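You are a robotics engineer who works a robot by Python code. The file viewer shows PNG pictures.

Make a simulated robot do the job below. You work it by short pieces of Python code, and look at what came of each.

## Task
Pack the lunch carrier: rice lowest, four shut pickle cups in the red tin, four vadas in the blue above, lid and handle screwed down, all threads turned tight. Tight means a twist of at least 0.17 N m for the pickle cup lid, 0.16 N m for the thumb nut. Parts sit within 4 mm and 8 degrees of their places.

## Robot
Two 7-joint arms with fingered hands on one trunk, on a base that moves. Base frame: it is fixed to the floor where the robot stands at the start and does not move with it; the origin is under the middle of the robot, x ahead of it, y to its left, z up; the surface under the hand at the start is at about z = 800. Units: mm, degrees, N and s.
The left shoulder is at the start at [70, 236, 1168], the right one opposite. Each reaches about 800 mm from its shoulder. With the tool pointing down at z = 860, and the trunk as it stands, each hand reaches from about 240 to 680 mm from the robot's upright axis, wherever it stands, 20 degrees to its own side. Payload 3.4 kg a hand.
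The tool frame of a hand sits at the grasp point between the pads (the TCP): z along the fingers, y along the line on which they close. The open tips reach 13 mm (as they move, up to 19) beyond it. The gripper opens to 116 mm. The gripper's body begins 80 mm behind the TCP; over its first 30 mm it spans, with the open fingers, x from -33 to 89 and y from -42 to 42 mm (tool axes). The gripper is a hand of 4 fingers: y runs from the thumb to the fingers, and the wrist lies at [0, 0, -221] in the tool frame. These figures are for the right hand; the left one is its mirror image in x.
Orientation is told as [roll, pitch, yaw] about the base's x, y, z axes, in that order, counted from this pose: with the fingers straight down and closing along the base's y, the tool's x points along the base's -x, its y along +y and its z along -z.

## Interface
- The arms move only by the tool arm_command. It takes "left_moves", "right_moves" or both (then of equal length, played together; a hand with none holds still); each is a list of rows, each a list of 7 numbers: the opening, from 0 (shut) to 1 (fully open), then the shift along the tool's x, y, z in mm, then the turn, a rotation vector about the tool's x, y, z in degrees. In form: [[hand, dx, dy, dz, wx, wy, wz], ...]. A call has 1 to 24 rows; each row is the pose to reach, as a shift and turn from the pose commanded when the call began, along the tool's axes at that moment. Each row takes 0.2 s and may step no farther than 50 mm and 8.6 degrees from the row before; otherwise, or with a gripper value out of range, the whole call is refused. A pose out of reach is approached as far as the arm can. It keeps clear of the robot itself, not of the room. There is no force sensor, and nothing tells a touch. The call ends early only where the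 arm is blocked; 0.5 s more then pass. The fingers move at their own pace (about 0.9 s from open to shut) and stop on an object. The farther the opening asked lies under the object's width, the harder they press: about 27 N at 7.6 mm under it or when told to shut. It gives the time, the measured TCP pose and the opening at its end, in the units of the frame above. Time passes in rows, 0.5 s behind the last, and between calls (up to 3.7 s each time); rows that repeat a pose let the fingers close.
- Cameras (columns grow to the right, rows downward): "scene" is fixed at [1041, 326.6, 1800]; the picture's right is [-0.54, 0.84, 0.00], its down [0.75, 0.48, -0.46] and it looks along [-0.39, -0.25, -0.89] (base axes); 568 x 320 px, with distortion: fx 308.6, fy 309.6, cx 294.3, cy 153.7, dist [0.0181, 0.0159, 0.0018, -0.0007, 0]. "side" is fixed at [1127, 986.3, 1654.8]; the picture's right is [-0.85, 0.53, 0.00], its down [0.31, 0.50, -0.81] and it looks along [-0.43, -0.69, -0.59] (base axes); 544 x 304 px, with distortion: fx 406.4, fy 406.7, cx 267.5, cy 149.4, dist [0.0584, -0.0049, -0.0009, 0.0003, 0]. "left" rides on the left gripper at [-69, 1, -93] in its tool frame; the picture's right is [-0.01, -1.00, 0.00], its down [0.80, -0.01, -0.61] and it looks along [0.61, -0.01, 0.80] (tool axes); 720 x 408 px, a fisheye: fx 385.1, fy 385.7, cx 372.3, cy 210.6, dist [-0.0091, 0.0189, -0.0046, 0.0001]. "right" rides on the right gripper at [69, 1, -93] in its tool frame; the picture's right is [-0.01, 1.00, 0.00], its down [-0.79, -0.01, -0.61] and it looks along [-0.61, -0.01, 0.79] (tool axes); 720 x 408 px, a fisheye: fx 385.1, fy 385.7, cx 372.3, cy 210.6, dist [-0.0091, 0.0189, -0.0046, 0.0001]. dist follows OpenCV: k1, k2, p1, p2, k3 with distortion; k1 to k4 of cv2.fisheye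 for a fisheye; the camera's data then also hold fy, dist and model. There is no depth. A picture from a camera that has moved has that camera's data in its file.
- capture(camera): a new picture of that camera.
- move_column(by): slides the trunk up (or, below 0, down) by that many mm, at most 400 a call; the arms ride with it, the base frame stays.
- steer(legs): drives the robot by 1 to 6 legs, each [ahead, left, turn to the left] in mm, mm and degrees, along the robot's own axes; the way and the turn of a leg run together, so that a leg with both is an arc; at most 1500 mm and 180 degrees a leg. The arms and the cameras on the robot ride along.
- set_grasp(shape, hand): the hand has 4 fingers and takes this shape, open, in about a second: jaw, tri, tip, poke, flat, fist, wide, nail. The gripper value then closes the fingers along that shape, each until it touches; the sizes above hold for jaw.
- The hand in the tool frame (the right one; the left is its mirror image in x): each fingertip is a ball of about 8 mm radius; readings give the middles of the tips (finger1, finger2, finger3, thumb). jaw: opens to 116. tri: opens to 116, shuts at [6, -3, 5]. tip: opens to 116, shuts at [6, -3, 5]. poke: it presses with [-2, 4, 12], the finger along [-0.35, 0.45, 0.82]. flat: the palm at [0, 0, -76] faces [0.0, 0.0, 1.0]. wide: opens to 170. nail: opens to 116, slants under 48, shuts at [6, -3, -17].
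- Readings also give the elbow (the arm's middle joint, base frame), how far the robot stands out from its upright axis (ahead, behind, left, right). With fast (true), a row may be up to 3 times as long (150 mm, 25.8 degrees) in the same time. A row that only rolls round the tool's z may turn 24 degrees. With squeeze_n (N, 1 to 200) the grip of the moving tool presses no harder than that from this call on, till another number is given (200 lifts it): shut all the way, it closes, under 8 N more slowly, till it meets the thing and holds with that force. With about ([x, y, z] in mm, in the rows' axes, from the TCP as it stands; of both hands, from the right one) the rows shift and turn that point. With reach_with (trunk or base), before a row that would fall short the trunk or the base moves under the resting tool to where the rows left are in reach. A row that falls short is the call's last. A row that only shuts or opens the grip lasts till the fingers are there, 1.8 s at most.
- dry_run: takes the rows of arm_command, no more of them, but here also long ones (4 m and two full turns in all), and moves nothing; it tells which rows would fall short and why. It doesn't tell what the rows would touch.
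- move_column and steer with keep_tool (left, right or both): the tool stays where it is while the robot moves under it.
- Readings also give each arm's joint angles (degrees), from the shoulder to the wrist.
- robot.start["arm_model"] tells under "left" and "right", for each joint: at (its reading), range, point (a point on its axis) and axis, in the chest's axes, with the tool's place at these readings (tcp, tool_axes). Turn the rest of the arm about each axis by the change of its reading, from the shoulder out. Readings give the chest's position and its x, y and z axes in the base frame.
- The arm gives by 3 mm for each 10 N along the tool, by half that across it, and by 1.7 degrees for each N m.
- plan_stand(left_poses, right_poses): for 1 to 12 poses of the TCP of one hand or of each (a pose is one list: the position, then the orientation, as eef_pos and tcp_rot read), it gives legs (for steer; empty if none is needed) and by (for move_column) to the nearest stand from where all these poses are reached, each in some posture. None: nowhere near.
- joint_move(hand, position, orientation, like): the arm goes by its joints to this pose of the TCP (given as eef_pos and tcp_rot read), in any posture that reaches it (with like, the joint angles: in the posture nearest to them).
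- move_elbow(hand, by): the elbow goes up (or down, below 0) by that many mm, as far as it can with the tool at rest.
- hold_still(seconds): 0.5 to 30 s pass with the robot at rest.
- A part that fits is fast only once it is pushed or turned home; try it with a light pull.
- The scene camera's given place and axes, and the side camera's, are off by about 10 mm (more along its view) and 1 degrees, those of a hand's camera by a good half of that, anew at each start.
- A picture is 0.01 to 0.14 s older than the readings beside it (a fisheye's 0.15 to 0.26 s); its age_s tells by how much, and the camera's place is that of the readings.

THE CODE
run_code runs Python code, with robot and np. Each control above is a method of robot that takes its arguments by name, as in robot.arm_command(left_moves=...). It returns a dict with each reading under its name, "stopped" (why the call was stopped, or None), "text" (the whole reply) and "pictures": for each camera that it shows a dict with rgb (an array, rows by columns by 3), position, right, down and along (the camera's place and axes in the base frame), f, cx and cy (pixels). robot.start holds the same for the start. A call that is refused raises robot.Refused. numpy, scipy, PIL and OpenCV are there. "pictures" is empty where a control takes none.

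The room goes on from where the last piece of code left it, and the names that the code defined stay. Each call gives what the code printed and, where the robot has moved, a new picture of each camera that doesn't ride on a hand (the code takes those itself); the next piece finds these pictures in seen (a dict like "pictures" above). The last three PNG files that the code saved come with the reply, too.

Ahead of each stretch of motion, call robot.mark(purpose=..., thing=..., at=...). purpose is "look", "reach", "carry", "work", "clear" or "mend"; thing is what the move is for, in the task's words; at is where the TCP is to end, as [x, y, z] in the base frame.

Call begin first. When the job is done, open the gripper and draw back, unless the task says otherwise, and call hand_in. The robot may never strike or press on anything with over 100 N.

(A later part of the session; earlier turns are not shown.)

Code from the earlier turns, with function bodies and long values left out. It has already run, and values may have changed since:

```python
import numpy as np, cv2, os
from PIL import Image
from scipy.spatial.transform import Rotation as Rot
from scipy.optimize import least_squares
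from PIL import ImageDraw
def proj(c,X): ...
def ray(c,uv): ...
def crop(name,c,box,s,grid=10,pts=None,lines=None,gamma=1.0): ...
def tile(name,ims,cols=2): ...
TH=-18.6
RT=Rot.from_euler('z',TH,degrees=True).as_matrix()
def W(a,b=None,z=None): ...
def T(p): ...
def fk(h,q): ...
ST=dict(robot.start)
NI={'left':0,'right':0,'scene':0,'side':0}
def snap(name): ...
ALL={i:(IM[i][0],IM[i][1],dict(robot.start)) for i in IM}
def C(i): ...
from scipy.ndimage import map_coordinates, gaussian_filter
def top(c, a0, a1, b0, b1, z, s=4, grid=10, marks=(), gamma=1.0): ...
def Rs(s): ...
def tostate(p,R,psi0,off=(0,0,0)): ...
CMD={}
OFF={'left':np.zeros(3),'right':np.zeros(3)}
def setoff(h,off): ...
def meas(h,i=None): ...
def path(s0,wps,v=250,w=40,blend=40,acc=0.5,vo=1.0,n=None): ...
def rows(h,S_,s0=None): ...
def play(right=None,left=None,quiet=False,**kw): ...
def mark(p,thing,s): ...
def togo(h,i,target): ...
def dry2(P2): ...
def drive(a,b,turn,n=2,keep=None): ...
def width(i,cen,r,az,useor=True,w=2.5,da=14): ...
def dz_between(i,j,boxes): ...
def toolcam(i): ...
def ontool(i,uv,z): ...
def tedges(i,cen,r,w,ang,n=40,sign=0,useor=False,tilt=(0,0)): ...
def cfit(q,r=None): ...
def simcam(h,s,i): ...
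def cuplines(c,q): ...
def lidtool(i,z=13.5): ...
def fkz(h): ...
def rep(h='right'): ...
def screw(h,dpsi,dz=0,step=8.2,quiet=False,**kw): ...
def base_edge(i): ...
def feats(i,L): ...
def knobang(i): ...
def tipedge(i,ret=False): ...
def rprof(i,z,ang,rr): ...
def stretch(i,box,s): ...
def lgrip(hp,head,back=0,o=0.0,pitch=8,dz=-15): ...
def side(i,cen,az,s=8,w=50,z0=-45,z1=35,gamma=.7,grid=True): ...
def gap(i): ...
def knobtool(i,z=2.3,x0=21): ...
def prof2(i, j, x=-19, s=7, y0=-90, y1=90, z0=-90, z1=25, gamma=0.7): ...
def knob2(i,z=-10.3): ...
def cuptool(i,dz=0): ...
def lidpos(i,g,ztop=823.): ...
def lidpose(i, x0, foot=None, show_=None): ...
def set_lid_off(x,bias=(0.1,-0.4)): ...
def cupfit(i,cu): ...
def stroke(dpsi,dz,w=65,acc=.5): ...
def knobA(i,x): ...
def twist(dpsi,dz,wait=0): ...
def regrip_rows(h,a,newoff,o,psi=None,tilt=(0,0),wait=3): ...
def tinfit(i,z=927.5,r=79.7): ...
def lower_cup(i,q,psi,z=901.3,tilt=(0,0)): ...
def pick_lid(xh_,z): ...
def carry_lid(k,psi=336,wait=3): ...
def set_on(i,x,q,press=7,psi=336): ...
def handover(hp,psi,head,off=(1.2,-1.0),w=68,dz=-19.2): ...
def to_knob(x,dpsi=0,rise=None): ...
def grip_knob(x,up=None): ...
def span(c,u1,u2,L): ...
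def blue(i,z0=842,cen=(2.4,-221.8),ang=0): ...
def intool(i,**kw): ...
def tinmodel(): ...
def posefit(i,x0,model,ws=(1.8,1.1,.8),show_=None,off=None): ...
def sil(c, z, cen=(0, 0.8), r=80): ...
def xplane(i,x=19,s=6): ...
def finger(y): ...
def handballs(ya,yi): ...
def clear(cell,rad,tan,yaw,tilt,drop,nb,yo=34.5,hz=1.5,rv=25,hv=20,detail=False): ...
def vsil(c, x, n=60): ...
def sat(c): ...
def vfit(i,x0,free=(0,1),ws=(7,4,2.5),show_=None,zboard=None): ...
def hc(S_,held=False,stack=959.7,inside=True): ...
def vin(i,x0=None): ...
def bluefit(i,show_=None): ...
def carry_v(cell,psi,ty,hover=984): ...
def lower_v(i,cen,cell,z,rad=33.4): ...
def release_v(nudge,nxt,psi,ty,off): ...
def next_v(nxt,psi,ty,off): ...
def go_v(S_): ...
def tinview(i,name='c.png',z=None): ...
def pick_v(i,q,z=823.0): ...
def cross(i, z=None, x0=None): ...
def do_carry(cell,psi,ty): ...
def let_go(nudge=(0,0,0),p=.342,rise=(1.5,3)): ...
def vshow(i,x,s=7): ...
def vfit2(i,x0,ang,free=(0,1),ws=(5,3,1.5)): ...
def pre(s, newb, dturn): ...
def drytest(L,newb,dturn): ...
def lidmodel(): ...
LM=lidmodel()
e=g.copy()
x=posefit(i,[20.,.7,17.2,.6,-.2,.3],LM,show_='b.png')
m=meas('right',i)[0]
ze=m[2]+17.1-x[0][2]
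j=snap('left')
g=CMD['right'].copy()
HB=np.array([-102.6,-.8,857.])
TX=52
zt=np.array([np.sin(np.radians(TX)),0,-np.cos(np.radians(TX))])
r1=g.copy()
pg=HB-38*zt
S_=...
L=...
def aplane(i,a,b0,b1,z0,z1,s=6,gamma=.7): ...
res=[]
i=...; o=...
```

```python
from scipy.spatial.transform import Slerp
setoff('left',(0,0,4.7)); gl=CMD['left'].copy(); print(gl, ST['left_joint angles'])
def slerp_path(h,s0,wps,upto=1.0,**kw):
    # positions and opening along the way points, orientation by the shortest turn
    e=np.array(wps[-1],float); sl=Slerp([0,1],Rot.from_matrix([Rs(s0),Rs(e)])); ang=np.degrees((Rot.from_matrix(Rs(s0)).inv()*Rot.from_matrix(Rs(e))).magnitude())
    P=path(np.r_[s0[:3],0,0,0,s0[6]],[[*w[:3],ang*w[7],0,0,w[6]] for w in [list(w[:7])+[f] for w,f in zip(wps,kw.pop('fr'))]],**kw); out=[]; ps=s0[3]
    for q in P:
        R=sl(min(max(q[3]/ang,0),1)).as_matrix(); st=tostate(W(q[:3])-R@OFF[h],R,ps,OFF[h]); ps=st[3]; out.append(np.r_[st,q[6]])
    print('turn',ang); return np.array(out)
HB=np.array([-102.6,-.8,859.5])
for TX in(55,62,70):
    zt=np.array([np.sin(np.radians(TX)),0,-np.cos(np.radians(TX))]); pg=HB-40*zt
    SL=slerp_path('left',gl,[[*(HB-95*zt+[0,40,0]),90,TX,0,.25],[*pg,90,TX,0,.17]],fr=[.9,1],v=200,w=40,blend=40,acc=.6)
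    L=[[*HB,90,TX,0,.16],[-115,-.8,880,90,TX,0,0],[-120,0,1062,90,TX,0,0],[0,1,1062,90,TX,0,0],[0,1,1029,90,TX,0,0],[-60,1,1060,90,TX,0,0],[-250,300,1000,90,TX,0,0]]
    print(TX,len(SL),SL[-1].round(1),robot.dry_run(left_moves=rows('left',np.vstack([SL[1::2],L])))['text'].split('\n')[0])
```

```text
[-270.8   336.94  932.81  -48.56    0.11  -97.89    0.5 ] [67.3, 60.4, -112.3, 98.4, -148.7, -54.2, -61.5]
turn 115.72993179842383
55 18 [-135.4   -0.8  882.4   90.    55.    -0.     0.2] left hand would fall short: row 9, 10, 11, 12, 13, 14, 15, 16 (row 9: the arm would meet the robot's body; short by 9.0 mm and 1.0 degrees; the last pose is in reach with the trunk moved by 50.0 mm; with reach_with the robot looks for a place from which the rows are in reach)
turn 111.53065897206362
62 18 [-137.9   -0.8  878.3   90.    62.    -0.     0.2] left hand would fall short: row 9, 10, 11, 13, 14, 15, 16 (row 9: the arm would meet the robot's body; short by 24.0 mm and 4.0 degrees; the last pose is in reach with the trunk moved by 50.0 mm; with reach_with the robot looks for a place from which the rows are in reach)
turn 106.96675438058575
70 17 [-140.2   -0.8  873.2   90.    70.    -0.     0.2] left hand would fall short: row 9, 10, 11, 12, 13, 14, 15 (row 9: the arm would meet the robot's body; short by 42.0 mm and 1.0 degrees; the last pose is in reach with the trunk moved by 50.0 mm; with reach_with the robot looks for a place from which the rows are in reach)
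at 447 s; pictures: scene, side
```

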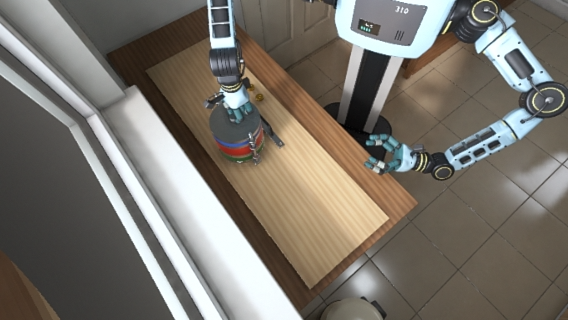

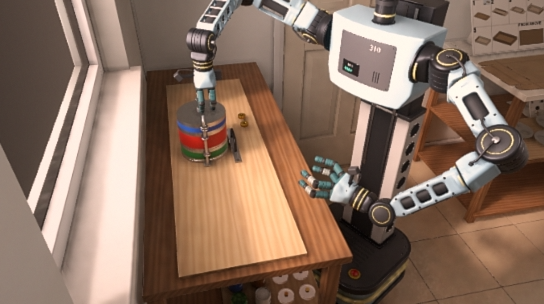

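```python
for j4 in(144,135,120,60,40,2):
    pts=fk('right',[80,60,-60,j4,-80,90,0])[2]; print(j4,np.linalg.norm(pts[5]-pts[1]).round())
x,y,h=ST['robot x, y, heading']; B0=T([x,y,0])[:2]; print(B0,h-TH)
g=CMD['right'].copy(); o=.1
for TX in(35,):
  zt=np.array([np.sin(np.radians(TX)),0,-np.cos(np.radians(TX))]); pg=HB-40*zt
  for nb_ in((-650,44),(-670,44),(-670,0),(-690,30)):
    L=[[-140,0,1005,150,12,0,o],[-150,0,950,110,28,0,o],[*pg,90,TX,0,o],[*HB,90,TX,0,o],[-108,0,900,90,TX,0,o],[-108,0,980,90,TX,0,o],[-108,0,1062,90,TX,0,o],[0,1,1062,90,TX,0,o],[0,1,1029,90,TX,0,o],[-40,0,1075,90,TX,0,o],[-130,-120,1030,150,10,0,o],[-162,-116,825,180,0,0,o],[-140,-60,1030,230,0,0,o],[0,93,1035,300,0,0,o],[0,93,997,300,0,0,o],[0,93,997,150,0,0,o],[0,93,997,0,0,0,o],[-40,60,1060,60,0,0,o],[-162,-176,950,180,0,0,o],[-162,-176,825,180,0,0,o],[-100,-140,1030,240,0,0,o],[0,-93,997,280,0,0,o],[0,-93,997,130,0,0,o],[0,-93,997,-20,0,0,o]]
    print(nb_); drytest(L,nb_,0)
```

```text
144 235.0
135 275.0
120 339.0
60 529.0
40 562.0
2 578.0
[-608.65   44.38] 29.1
(-650, 44)
every row is in reach
(-670, 44)
every row is in reach
(-670, 0)
right hand would fall short: row 14, 15, 16, 17, 18 (row 14: joint 1, 2 at its end (1 is at the shoulder); short by 44.0 mm and 15.0 degrees; another posture of the arm reaches the last pose; with reach_with the robot looks for a place from which the rows are in reach)
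(-690, 30)
every row is in reach
at 447 s; pictures: scene, side
```

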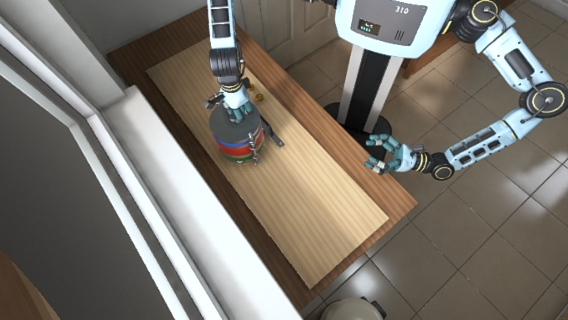

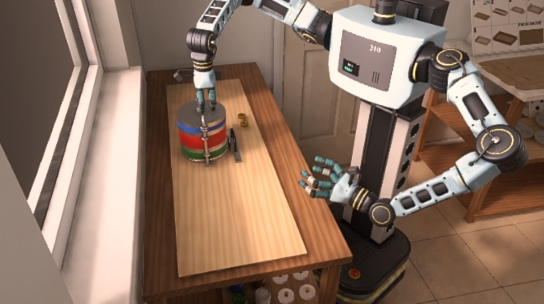

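```python
for TX in(35,38):
  zt=np.array([np.sin(np.radians(TX)),0,-np.cos(np.radians(TX))]); pg=HB-40*zt
  L=[[-135,0,1005,150,10,0,o],[-140,0,950,110,24,0,o],[*pg,90,TX,0,o],[*HB,90,TX,0,o],[-108,0,900,90,TX,0,o],[-108,20,980,90,TX,0,o],[-108,15,1062,90,TX,0,o],[0,1,1062,90,TX,0,o],[0,1,1029,90,TX,0,o],[-40,0,1075,90,TX,0,o],[-130,-120,1030,150,10,0,o],[-162,-116,825,180,0,0,o],[-140,-60,1030,230,0,0,o],[0,93,1035,300,0,0,o],[0,93,997,300,0,0,o],[0,93,997,150,0,0,o],[0,93,997,0,0,0,o],[-40,60,1060,60,0,0,o],[-162,-176,950,180,0,0,o],[-162,-176,825,180,0,0,o],[-100,-140,1030,240,0,0,o],[0,-93,997,280,0,0,o],[0,-93,997,130,0,0,o],[0,-93,997,-20,0,0,o]]
  for nb_ in(B0,(-635,44),(-660,50)): print(TX,nb_); drytest(L,nb_,0)
for TX in(33,36,39,42):
    for p in(.085,.1): print(TX,p,end=' '); hc([[*HB,90,TX,0,p],[*HB,90,TX,0,p]],stack=965,inside=False)
```

```text
35 [-608.65   44.38]
right hand would fall short: row 2, 3 (row 2: joint 4 at its end (1 is at the shoulder); short by 10.0 mm and 7.0 degrees; another posture of the arm reaches the last pose; with reach_with the robot looks for a place from which the rows are in reach)
35 (-635, 44)
every row is in reach
35 (-660, 50)
every row is in reach
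38 [-608.65   44.38]
right hand would fall short: row 2, 3 (row 2: joint 4 at its end (1 is at the shoulder); short by 10.0 mm and 7.0 degrees; another posture of the arm reaches the last pose; with reach_with the robot looks for a place from which the rows are in reach)
38 (-635, 44)
every row is in reach
38 (-660, 50)
every row is in reach
33 0.085 {'rod': (103.3, [-103.0, -1.0, 860.0]), 'wall': (1.2, [-103.0, -1.0, 860.0]), 'eye': (94.8, [-103.0, -1.0, 860.0]), 'board': (28.6, [-103.0, -1.0, 860.0])}
33 0.1 {'rod': (102.5, [-103.0, -1.0, 860.0]), 'wall': (0.1, [-103.0, -1.0, 860.0]), 'eye': (94.0, [-103.0, -1.0, 860.0]), 'board': (27.9, [-103.0, -1.0, 860.0])}
36 0.085 {'rod': (103.4, [-103.0, -1.0, 860.0]), 'wall': (1.4, [-103.0, -1.0, 860.0]), 'eye': (94.9, [-103.0, -1.0, 860.0]), 'board': (28.0, [-103.0, -1.0, 860.0])}
36 0.1 {'rod': (102.6, [-103.0, -1.0, 860.0]), 'wall': (0.3, [-103.0, -1.0, 860.0]), 'eye': (94.1, [-103.0, -1.0, 860.0]), 'board': (27.3, [-103.0, -1.0, 860.0])}
39 0.085 {'rod': (103.6, [-103.0, -1.0, 860.0]), 'wall': (1.6, [-103.0, -1.0, 860.0]), 'eye': (95.1, [-103.0, -1.0, 860.0]), 'board': (27.5, [-103.0, -1.0, 860.0])}
39 0.1 {'rod': (102.9, [-103.0, -1.0, 860.0]), 'wall': (0.6, [-103.0, -1.0, 860.0]), 'eye': (94.4, [-103.0, -1.0, 860.0]), 'board': (26.7, [-103.0, -1.0, 860.0])}
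42 0.085 {'rod': (103.8, [-103.0, -1.0, 860.0]), 'wall': (1.9, [-103.0, -1.0, 860.0]), 'eye': (95.3, [-103.0, -1.0, 860.0]), 'board': (27.0, [-103.0, -1.0, 860.0])}
42 0.1 {'rod': (103.1, [-103.0, -1.0, 860.0]), 'wall': (1.0, [-103.0, -1.0, 860.0]), 'eye': (94.6, [-103.0, -1.0, 860.0]), 'board': (26.2, [-103.0, -1.0, 860.0])}
at 447 s; pictures: scene, side
```

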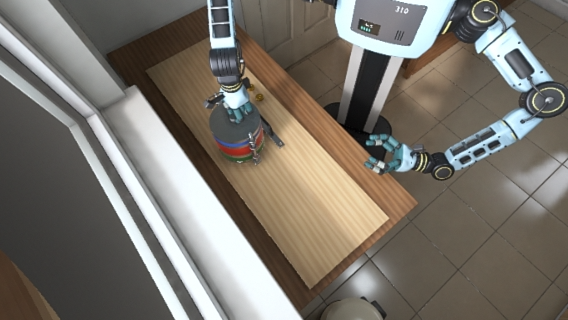

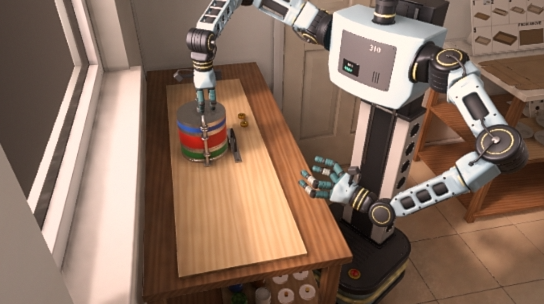

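```python
g=CMD['right'].copy(); r1=g.copy(); r1[6]=.2; r1[2]+=1.5; e=r1.copy(); e[2]=1003
mark('clear','lid',e); play(right=np.vstack([[r1],path(r1,[e],v=90,acc=.35)]),quiet=True)
mark('reach','handle',HB); drive(-657,48,29.3,n=1)
i=snap('right'); RL=i; Image.fromarray(C(i)['rgb']).resize((1440,816)).save('c.png')
TX=40; zt=np.array([np.sin(np.radians(TX)),0,-np.cos(np.radians(TX))]); pg=HB-36*zt; g=CMD['right'].copy()
S_=path(g,[[-150,0,1000,145,14,0,.16],[*(HB-80*zt),94,TX-2,0,.1],[*pg,90,TX,0,.085]],v=170,w=40,blend=[35,20],acc=.6); hc(S_,stack=965,inside=False)
if dry2(dict(right=S_)):
    play(right=S_); rep(); i='R%d'%NI['right']; Image.fromarray(C(i)['rgb']).resize((1440,816)).save('b.png')
    j=snap('left'); Image.fromarray(C(j)['rgb']).resize((1440,816)).save('a.png')
```

```text
[[-40.4, 26.7, 0.2]] None now at [-654.42   50.29] 29.5 [578.0, 263.0, 532.0, 514.0] 449.8
{'right': array([ -70.87,    7.05, 1002.38,  180.56,   -0.31,    0.2 ,    0.2 ]), 'left': array([-319.86,  340.54,  932.75,  -48.32,    0.08,  -97.86,    0.5 ])}
{'rod': (65.4, [-74.0, 7.0, 1002.0]), 'wall': (24.4, [-91.0, 5.0, 1002.0]), 'eye': (72.4, [-74.0, 7.0, 1002.0]), 'board': (54.9, [-126.0, -1.0, 887.0])}
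dry right hand would fall short: row 12, 13 (row 12: joint 4 at its end (1 is at the shoulder); short by 6.0 mm and 4.0 degrees; another posture of the arm reaches the last pose; with reach_with the robot looks for a place from which the rows are in reach)
at 450 s; pictures: scene, side, c.png
```

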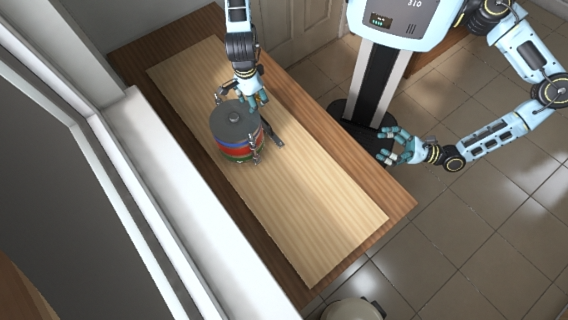

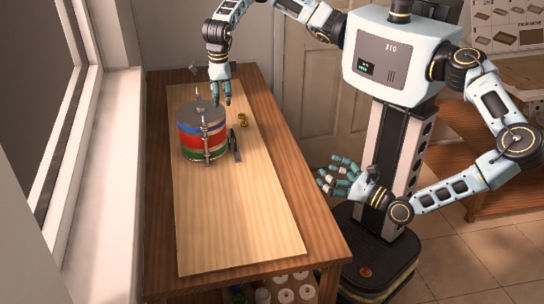

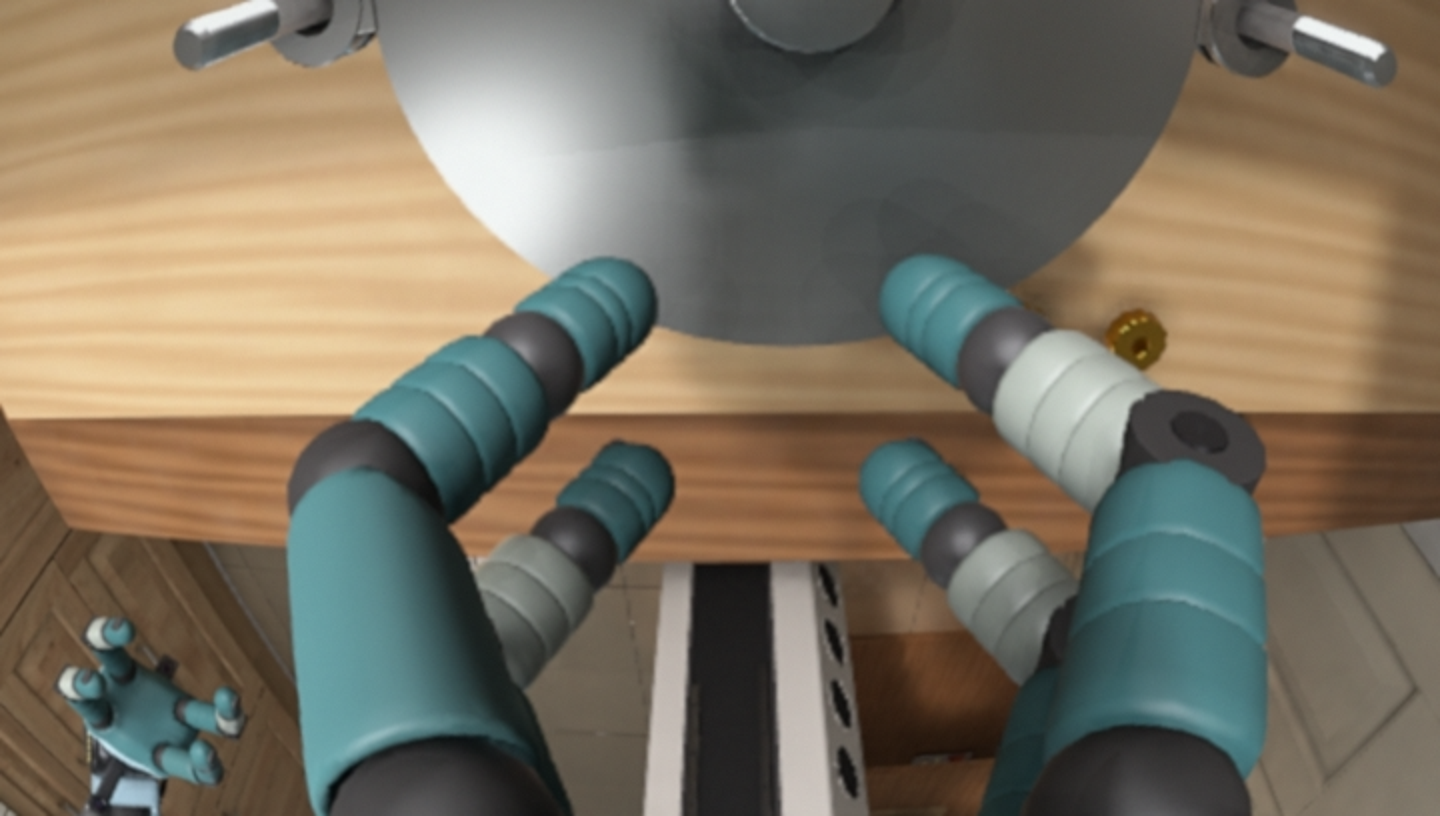

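```python
TX=38; zt=np.array([np.sin(np.radians(TX)),0,-np.cos(np.radians(TX))]); pg=HB-34*zt; g=CMD['right'].copy()
S_=path(g,[[-145,8,1003,145,8,0,.15],[-134,5,918,94,30,0,.1],[*pg,90,TX,0,.085]],v=170,w=40,blend=[30,15],acc=.6); hc(S_,stack=965,inside=False)
if dry2(dict(right=S_)):
    play(right=S_); rep(); i='R%d'%NI['right']; Image.fromarray(C(i)['rgb']).resize((1440,816)).save('b.png')
    j=snap('left'); Image.fromarray(C(j)['rgb']).resize((1440,816)).save('a.png')
```

```text
{'rod': (65.1, [-73.0, 7.0, 1002.0]), 'wall': (22.1, [-124.0, -1.0, 886.0]), 'eye': (72.2, [-73.0, 7.0, 1002.0]), 'board': (54.5, [-124.0, -1.0, 886.0])}
dry every row is in reach
right R162 t 453.5 meas [-124.1    -1.53  888.27   90.07   38.1    -0.03] err [-0.57 -0.73  1.98  0.07  0.1  -0.03] w 13.9 
  q [-49.8, 126.4, 22.0, 136.8, -139.8, 66.3, 124.1] elbow [-247. -234. 1263.] chest z 1171.4 
  tips [[19.0, 14.8, 3.8], [-19.1, 14.7, 6.0], [-19.1, -14.7, 4.7], [19.3, -14.9, 5.1]]
  cmd [-123.53   -0.8   886.29   90.     38.      0.      0.08] read [-126.07    0.39  887.2    89.97   38.     -0.11] fk [-127.6   -1.6  889.5] [60.0, -310.0]
at 454 s; pictures: scene, side, b.png, a.png
```

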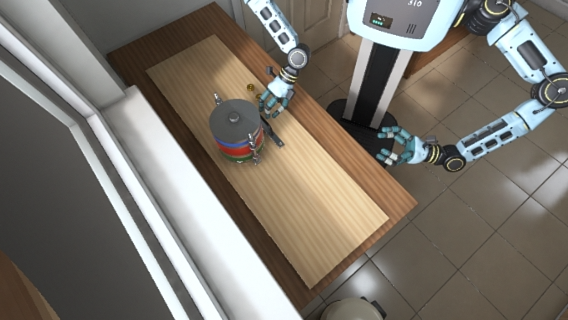

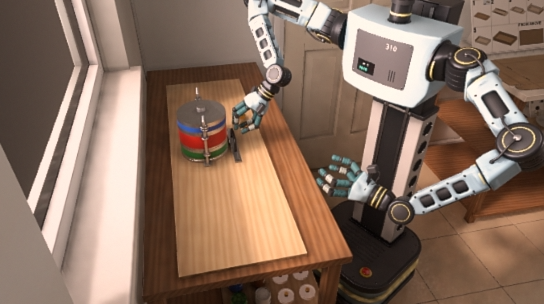

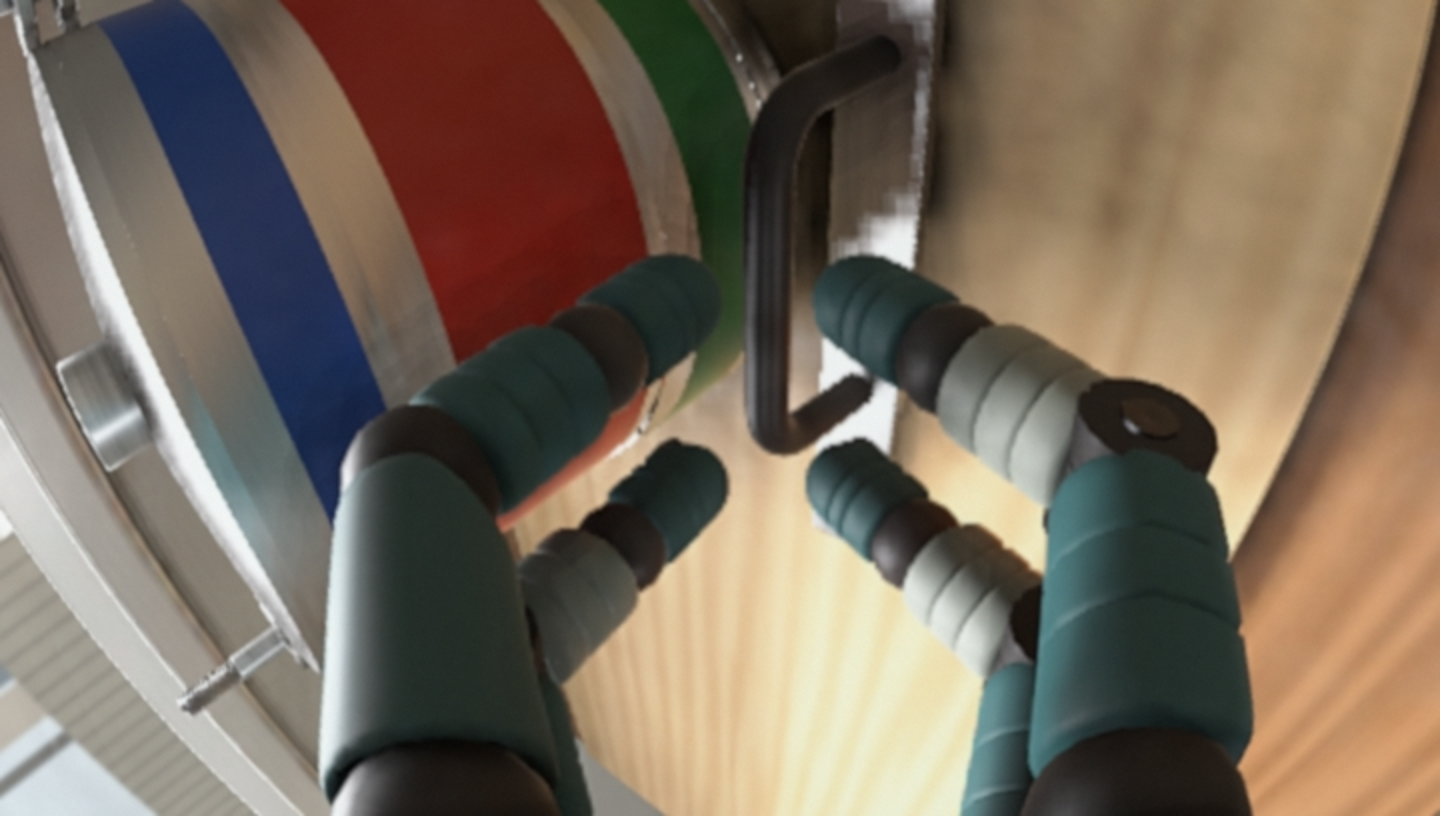

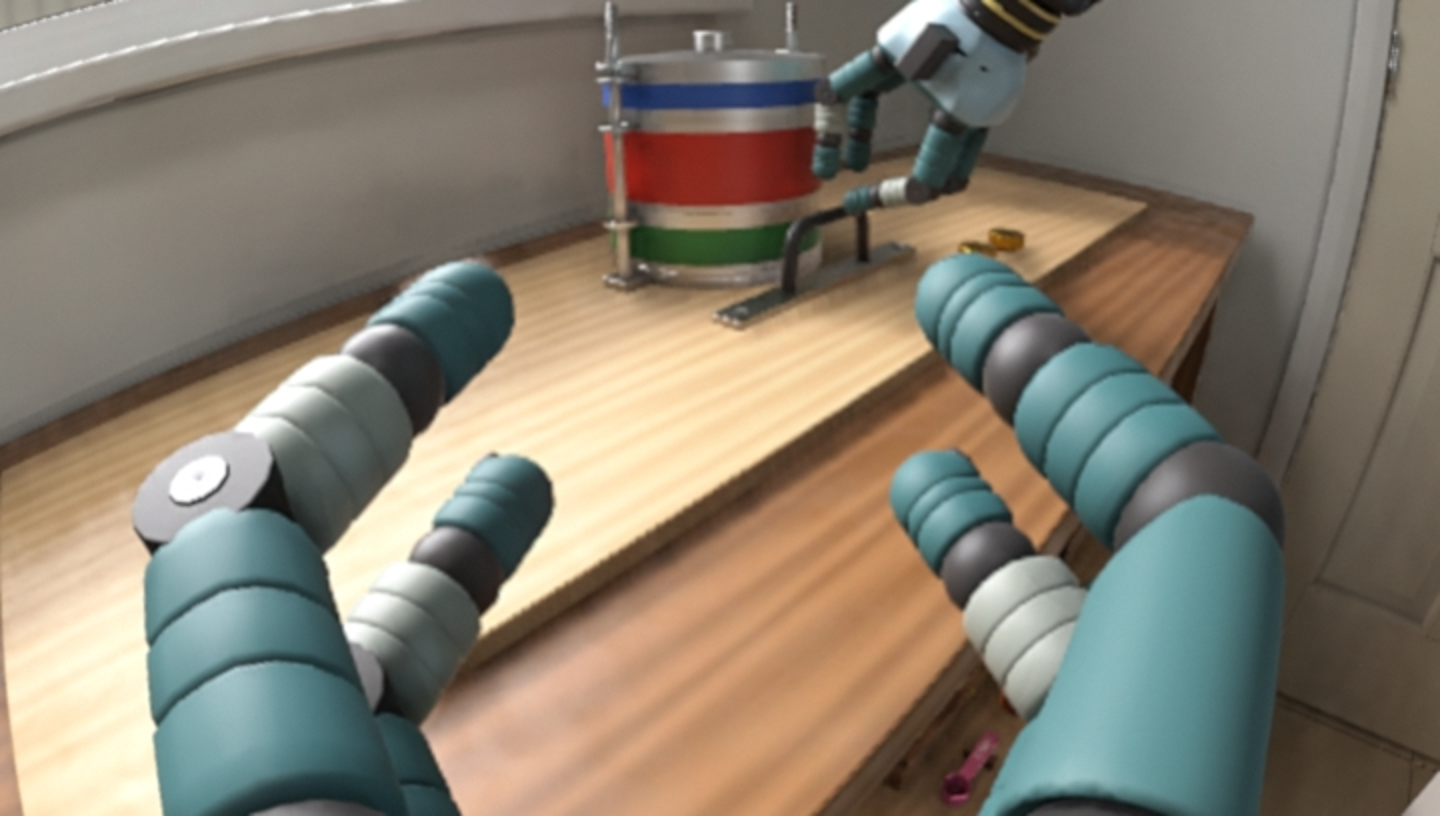

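```python
def barline(hw=42,H=43,Rc=14):
    pts=[(-hw,z) for z in np.arange(8,H-Rc,3.)]+[(-hw+Rc-Rc*np.cos(t),H-Rc+Rc*np.sin(t)) for t in np.radians(np.arange(0,90,12))]+[(b,H) for b in np.arange(-hw+Rc,0,3.)]
    pts=np.array(pts); pts=np.vstack([pts,pts[::-1]*[-1,1]]); P=np.c_[0*pts[:,0],pts]; Tn=np.gradient(P,axis=0); return P,Tn/np.linalg.norm(Tn,axis=1)[:,None]
def hframe(x): return Rot.from_euler('ZYX',[x[3],x[4],x[5]],degrees=True).as_matrix()
def barfit(i,x0,free,ws=(3,1.8,1.1),show_=None,mask=None):
    # x: plate top centre a,b,z, yaw, roll about the bar, pitch, hw, H, Rc, r
    c=C(i); o=T(c['position']); x=np.array(x0,float); free=list(free); img=gaussian_filter(np.log(c['rgb']+12.),(.6,.6,0))
    def S(x):
        P,Tn=barline(); P2,_=barline(); hw,H,Rc=x[6:9]; P=P.copy(); P[:,1]+=np.sign(P[:,1])*(hw-42)*np.clip(abs(P[:,1])/28,0,1); P[:,2]+=(H-43)*np.clip(P[:,2]/29,0,1)
        M=hframe(x); P=P@M.T+x[:3]; Tn=Tn@M.T; n=np.cross(Tn,P-o); n/=np.linalg.norm(n,axis=1)[:,None]; return np.vstack([P+n*x[9],P-n*x[9]]),np.vstack([n,-n])
    for w in ws:
        P,nn=S(x); rr=np.arange(-w,w,.05); uv=proj(c,W((P[:,None]+nn[:,None]*rr[None,:,None]).reshape(-1,3)))
        V=np.stack([map_coordinates(img[...,k],[uv[:,1],uv[:,0]],order=3,mode='nearest') for k in range(3)],-1).reshape(len(P),-1,3); g=np.gradient(V,axis=1).sum(2); kk=g.argmax(1); U=uv.reshape(len(P),-1,2)[np.arange(len(P)),kk]
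        ok=(kk>1)&(kk<len(rr)-2)&(U[:,1]>2)&(U[:,1]<405)&(g.max(1)>.02); D=ray(c,U)@RT
        def f(y):
            z=x.copy(); z[free]=y; Q,n2=S(z); q=o+D*((Q-o)*D).sum(1)[:,None]; return ((q-Q)*n2).sum(1)[ok]
        s=least_squares(f,x[free],loss='cauchy',f_scale=.25); x[free]=s.x
    if show_: 
        uv=proj(c,W(S(x)[0])); n=len(uv)//2; crop(show_,c,(320,0,520,330),4,grid=0,pts=U[ok],lines=[uv[:n],uv[n:]],gamma=.6)
    return x.round(2),round(float(np.median(abs(s.fun))),2),int(ok.sum())
print(barfit('R162',[-102.6,-.8,816.7,0,0,0,42,43,14,4.2],(0,1,2,3,9),show_='a.png'))
print(barfit('R162',[-102.6,-.8,816.7,0,0,0,42,43,14,4.2],(0,1,3,6,7,9)))
top(C('R162'),-135,-70,-70,110,816.7,7,10,gamma=.7).save('b.png')
```

```text
(array([-105.45,   -3.24,  818.48,    0.17,    0.  ,    0.  ,   42.  ,   43.  ,   14.  ,    3.37]), 0.16, 76)
(array([-122.28,  -18.45,  816.7 ,    0.14,    0.  ,    0.  ,   33.9 ,   68.42,   14.  ,    2.57]), 0.1, 74)
at 454 s; pictures: a.png, b.png
```

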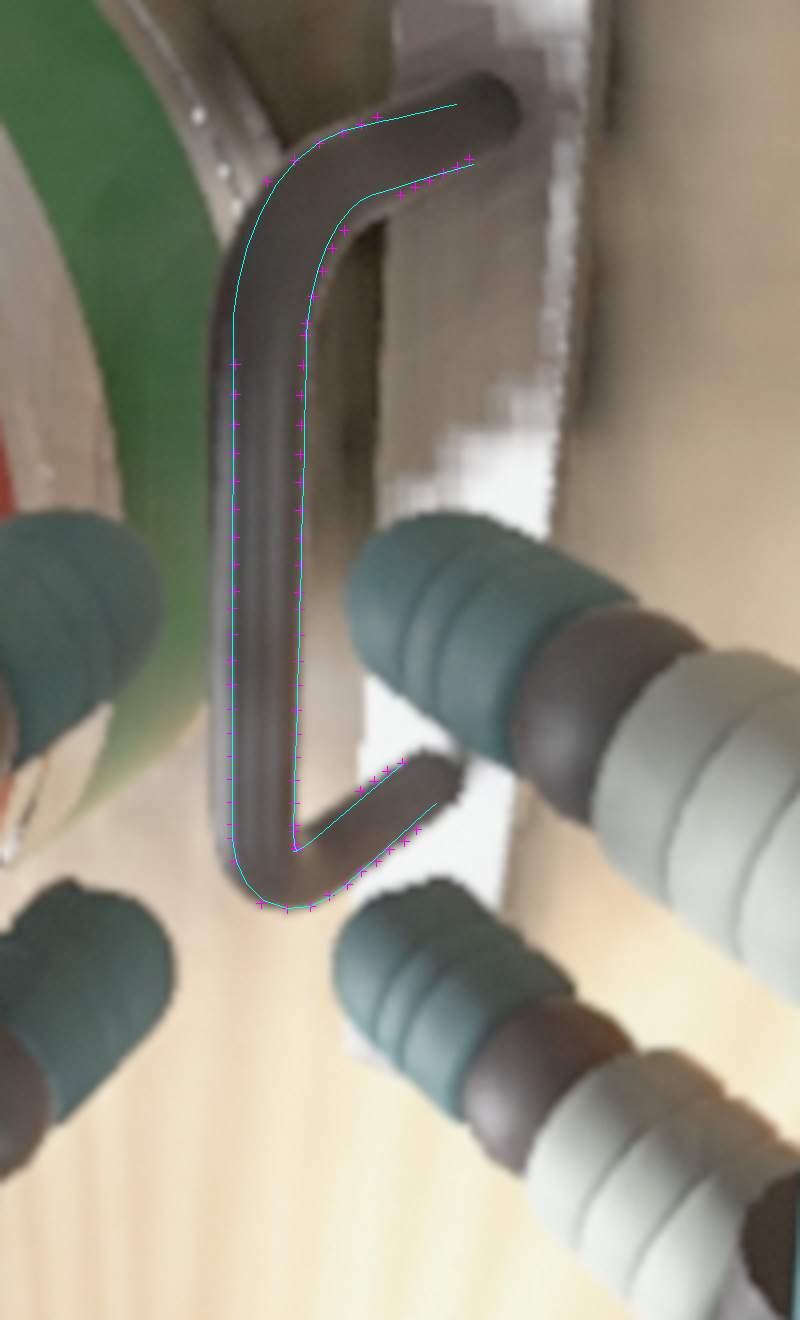

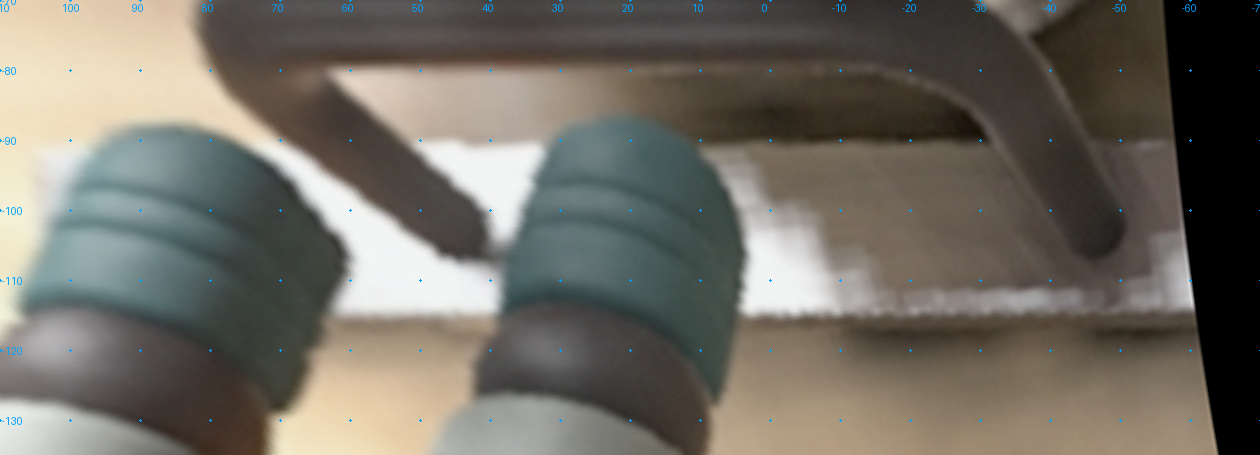

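```python
c=C('R162'); o=T(c['position'])
for v,u1,u2 in((100,372.2,396.6),(140,372.6,395.3),(190,373.2,394.0)):
    D=ray(c,np.array([[u1,v],[u2,v]],float))@RT; Dm=D.mean(0); t=(-102.7-o[0])/Dm[0]; P=o+Dm*t
    d2=D[:,[0,2]]/np.linalg.norm(D[:,[0,2]],axis=1)[:,None]; ang=np.arccos(d2[0]@d2[1]); print(P.round(1),'r',np.linalg.norm((P-o)[[0,2]])*np.sin(ang/2))
cc_,p_,R_=toolcam('R162'); print((W(P)-p_)@R_)
aplane('R162',-102.7,-70,70,805,875,8).save('a.png')
```

```text
[-102.7  -23.2  859.3] r 4.6607029198198315
[-102.7   -5.8  859.3] r 4.578785641902077
[-102.7   18.8  859. ] r 4.562695533506112
[-20.33   1.22  40.99]
at 454 s; pictures: a.png
```

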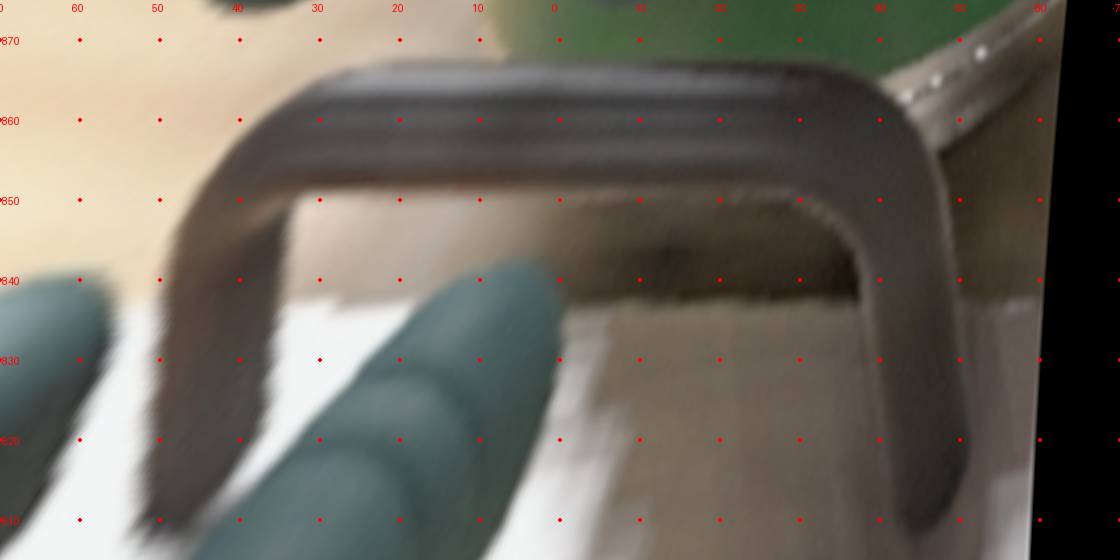

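```python
HB2=np.array([-102.8,-1,859.2]); g=CMD['right'].copy(); tg=togo('right','R162',[*(HB2+.3*zt),90.1,TX,0,.085]); tg[3:]=[90.05,TX,0,.085]; print(tg)
m_=tg.copy(); m_[:3]-=18*zt; s=tg.copy(); s[6]=0
play(right=np.vstack([path(g,[m_,tg],v=60,blend=5,acc=.4),[tg,tg,s,s]]),squeeze_n=200); rep(); i='R%d'%NI['right']; Image.fromarray(C(i)['rgb']).resize((1440,816)).save('b.png')
top(C(i),-135,-70,-70,110,816.7,7,10,gamma=.7).save('a.png'); aplane(i,-102.7,-70,70,805,875,8).save('c.png')
```

```text
[-102.05   -0.27  856.99   90.05   38.      0.      0.09]
right R163 t 456.2 meas [-100.88   -1.9   858.88   90.11   38.1    -0.03] err [ 1.16 -1.63  1.89  0.06  0.1  -0.03] w 4.6 
  q [-56.7, 128.2, 22.9, 130.0, -143.3, 62.4, 125.3] elbow [-238. -223. 1248.] chest z 1171.4 
  tips [[19.3, 6.1, 2.3], [-18.5, 6.1, 2.5], [-19.6, -3.4, 2.4], [19.6, -2.9, 1.1]]
  cmd [-102.05   -0.27  856.99   90.05   38.      0.      0.  ] read [-101.81   -1.14  856.5    90.07   38.     -0.11] fk [-106.1   -2.1  859.4] [50.0, -310.0]
at 457 s; pictures: scene, side, b.png, a.png, c.png
```

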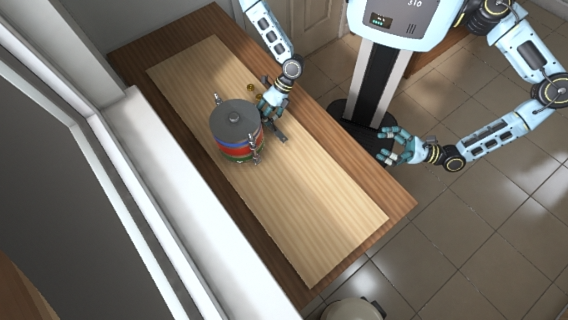

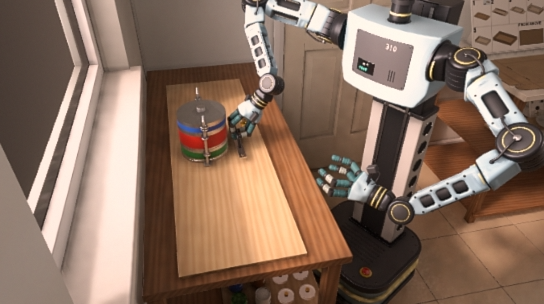

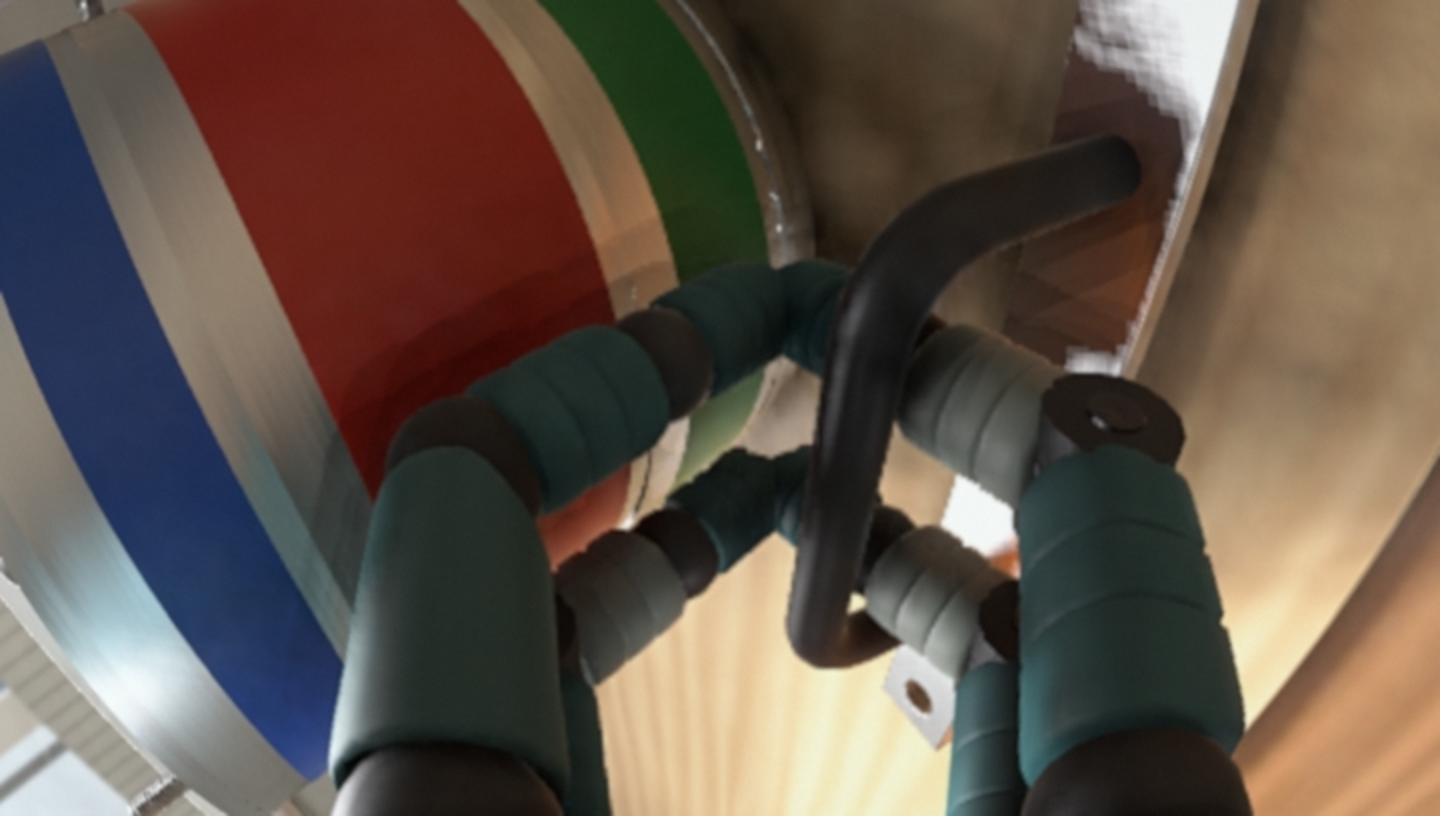

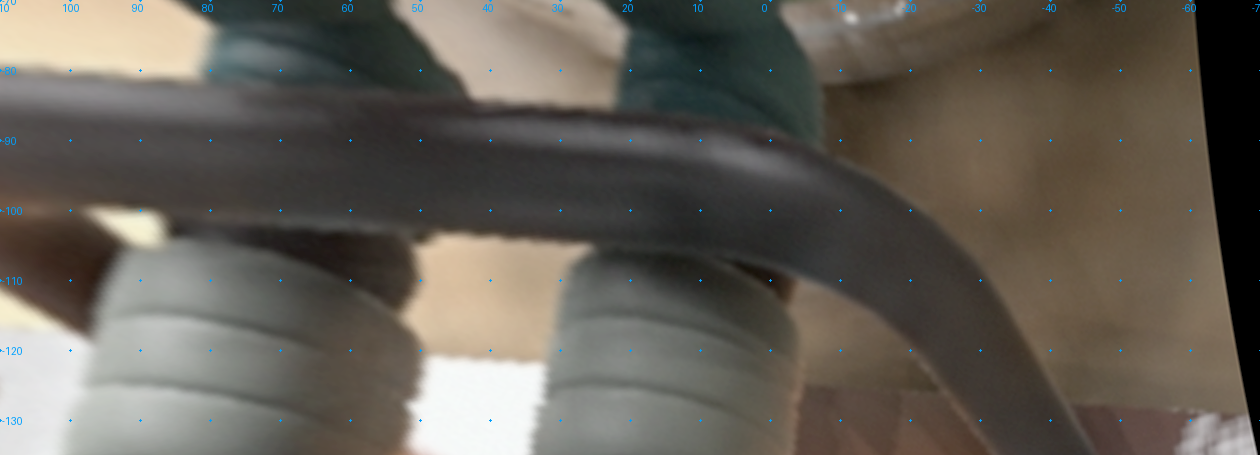

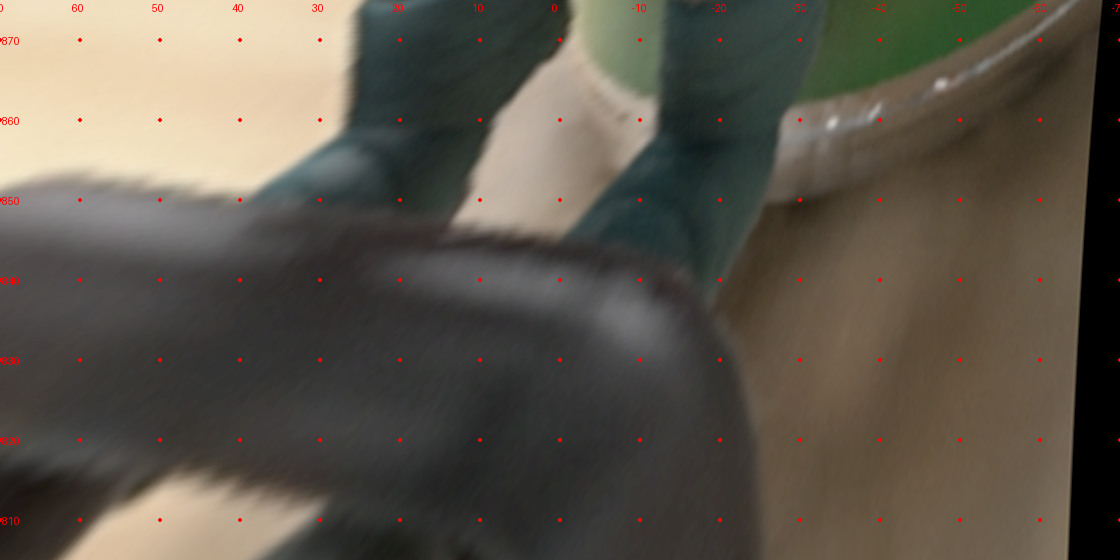

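```python
def barline():
    Rc=12.5; al=np.radians(6.); cb=42.3-Rc; cz=42.5-Rc
    s=np.array([-cb-Rc*np.cos(al),cz+Rc*np.sin(al)]); pts=[s-np.array([np.sin(al),np.cos(al)])*t for t in np.arange(25,1,-3.)]
    pts+=[(-cb-Rc*np.cos(t),cz+Rc*np.sin(t)) for t in np.radians(np.arange(6,90,12))]+[(b,42.5) for b in np.arange(-cb,0,3.)]
    pts=np.array(pts); pts=np.vstack([pts,pts[::-1]*[-1,1]]); P=np.c_[0*pts[:,0],pts]; Tn=np.gradient(P,axis=0); return P,Tn/np.linalg.norm(Tn,axis=1)[:,None]
def hmodel(x,o):
    # outline points and normals: bar, plate edges, holes, feet
    M=hframe(x); P,Tn=barline(); P=P@M.T+x[:3]; Tn=Tn@M.T; n=np.cross(Tn,P-o); n/=np.linalg.norm(n,axis=1)[:,None]
    Q=[P+n*4.6,P-n*4.6]; N=[n,-n]; E=[];EN=[]
    for b in np.arange(-104,105,4.):
        for sg in(1,-1): E.append([12.3*sg,b,0]); EN.append([sg,0,0])
    for sg in(1,-1):
        for a in np.arange(-10,11,2.5): E.append([a,105.3*sg,0]); EN.append([0,sg,0])
        for t in np.radians(np.arange(0,360,20)): E.append([5*np.cos(t),93*sg+5*np.sin(t),0]); EN.append([np.cos(t),np.sin(t),0])
    return np.vstack(Q+[np.array(E)@M.T+x[:3]]),np.vstack(N+[np.array(EN)@M.T])
def hdraw(i,x,box,s,name=None,pts=None):
    c=C(i); P,_=hmodel(np.array(x,float),T(c['position'])); im=crop(None,c,box,s,grid=0,gamma=.7,pts=pts); d=ImageDraw.Draw(im)
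    for u,v in proj(c,W(P)): X,Y=(u+.5-box[0])*s,(v+.5-box[1])*s; d.ellipse([X-1.5,Y-1.5,X+1.5,Y+1.5],fill=(0,255,255))
    if name: im.save(name)
    return im
def hinit(i,pts,x0):
    c=C(i); L=np.array([p[0] for p in pts],float); U=np.array([p[1] for p in pts],float)
    s=least_squares(lambda x:(proj(c,W(L@hframe(x).T+x[:3]))-U).ravel(),x0); return s.x.round(2),abs(s.fun).max().round(1)
x=hinit('R163',[((0,93,0),(459,348)),((0,-45.5,0),(556,84)),((12.3,105.3,0),(442,342)),((-12.3,105.3,0),(468.5,375)),((0,38.6,38.8),(410,319)),((0,-38.6,38.8),(467,116))],[-120,-1,820,0,0,0]); print(x)
tile('a.png',[hdraw('R162',[-102.7,-1,816.7,0,0,0],(340,0,660,408),2.6),hdraw('R163',x[0],(340,0,660,408),2.6)])
j=snap('left'); tile('b.png',[crop(None,C(j),(340,70,500,190),7,grid=0),crop(None,C('L%d'%(NI['left']-1)),(340,70,500,190),7,grid=0)],1)
```

```text
(array([-138.28,   -0.46,  829.29,   -3.19,   20.64,    2.46]), np.float64(5.6))
at 457 s; pictures: a.png, b.png
```

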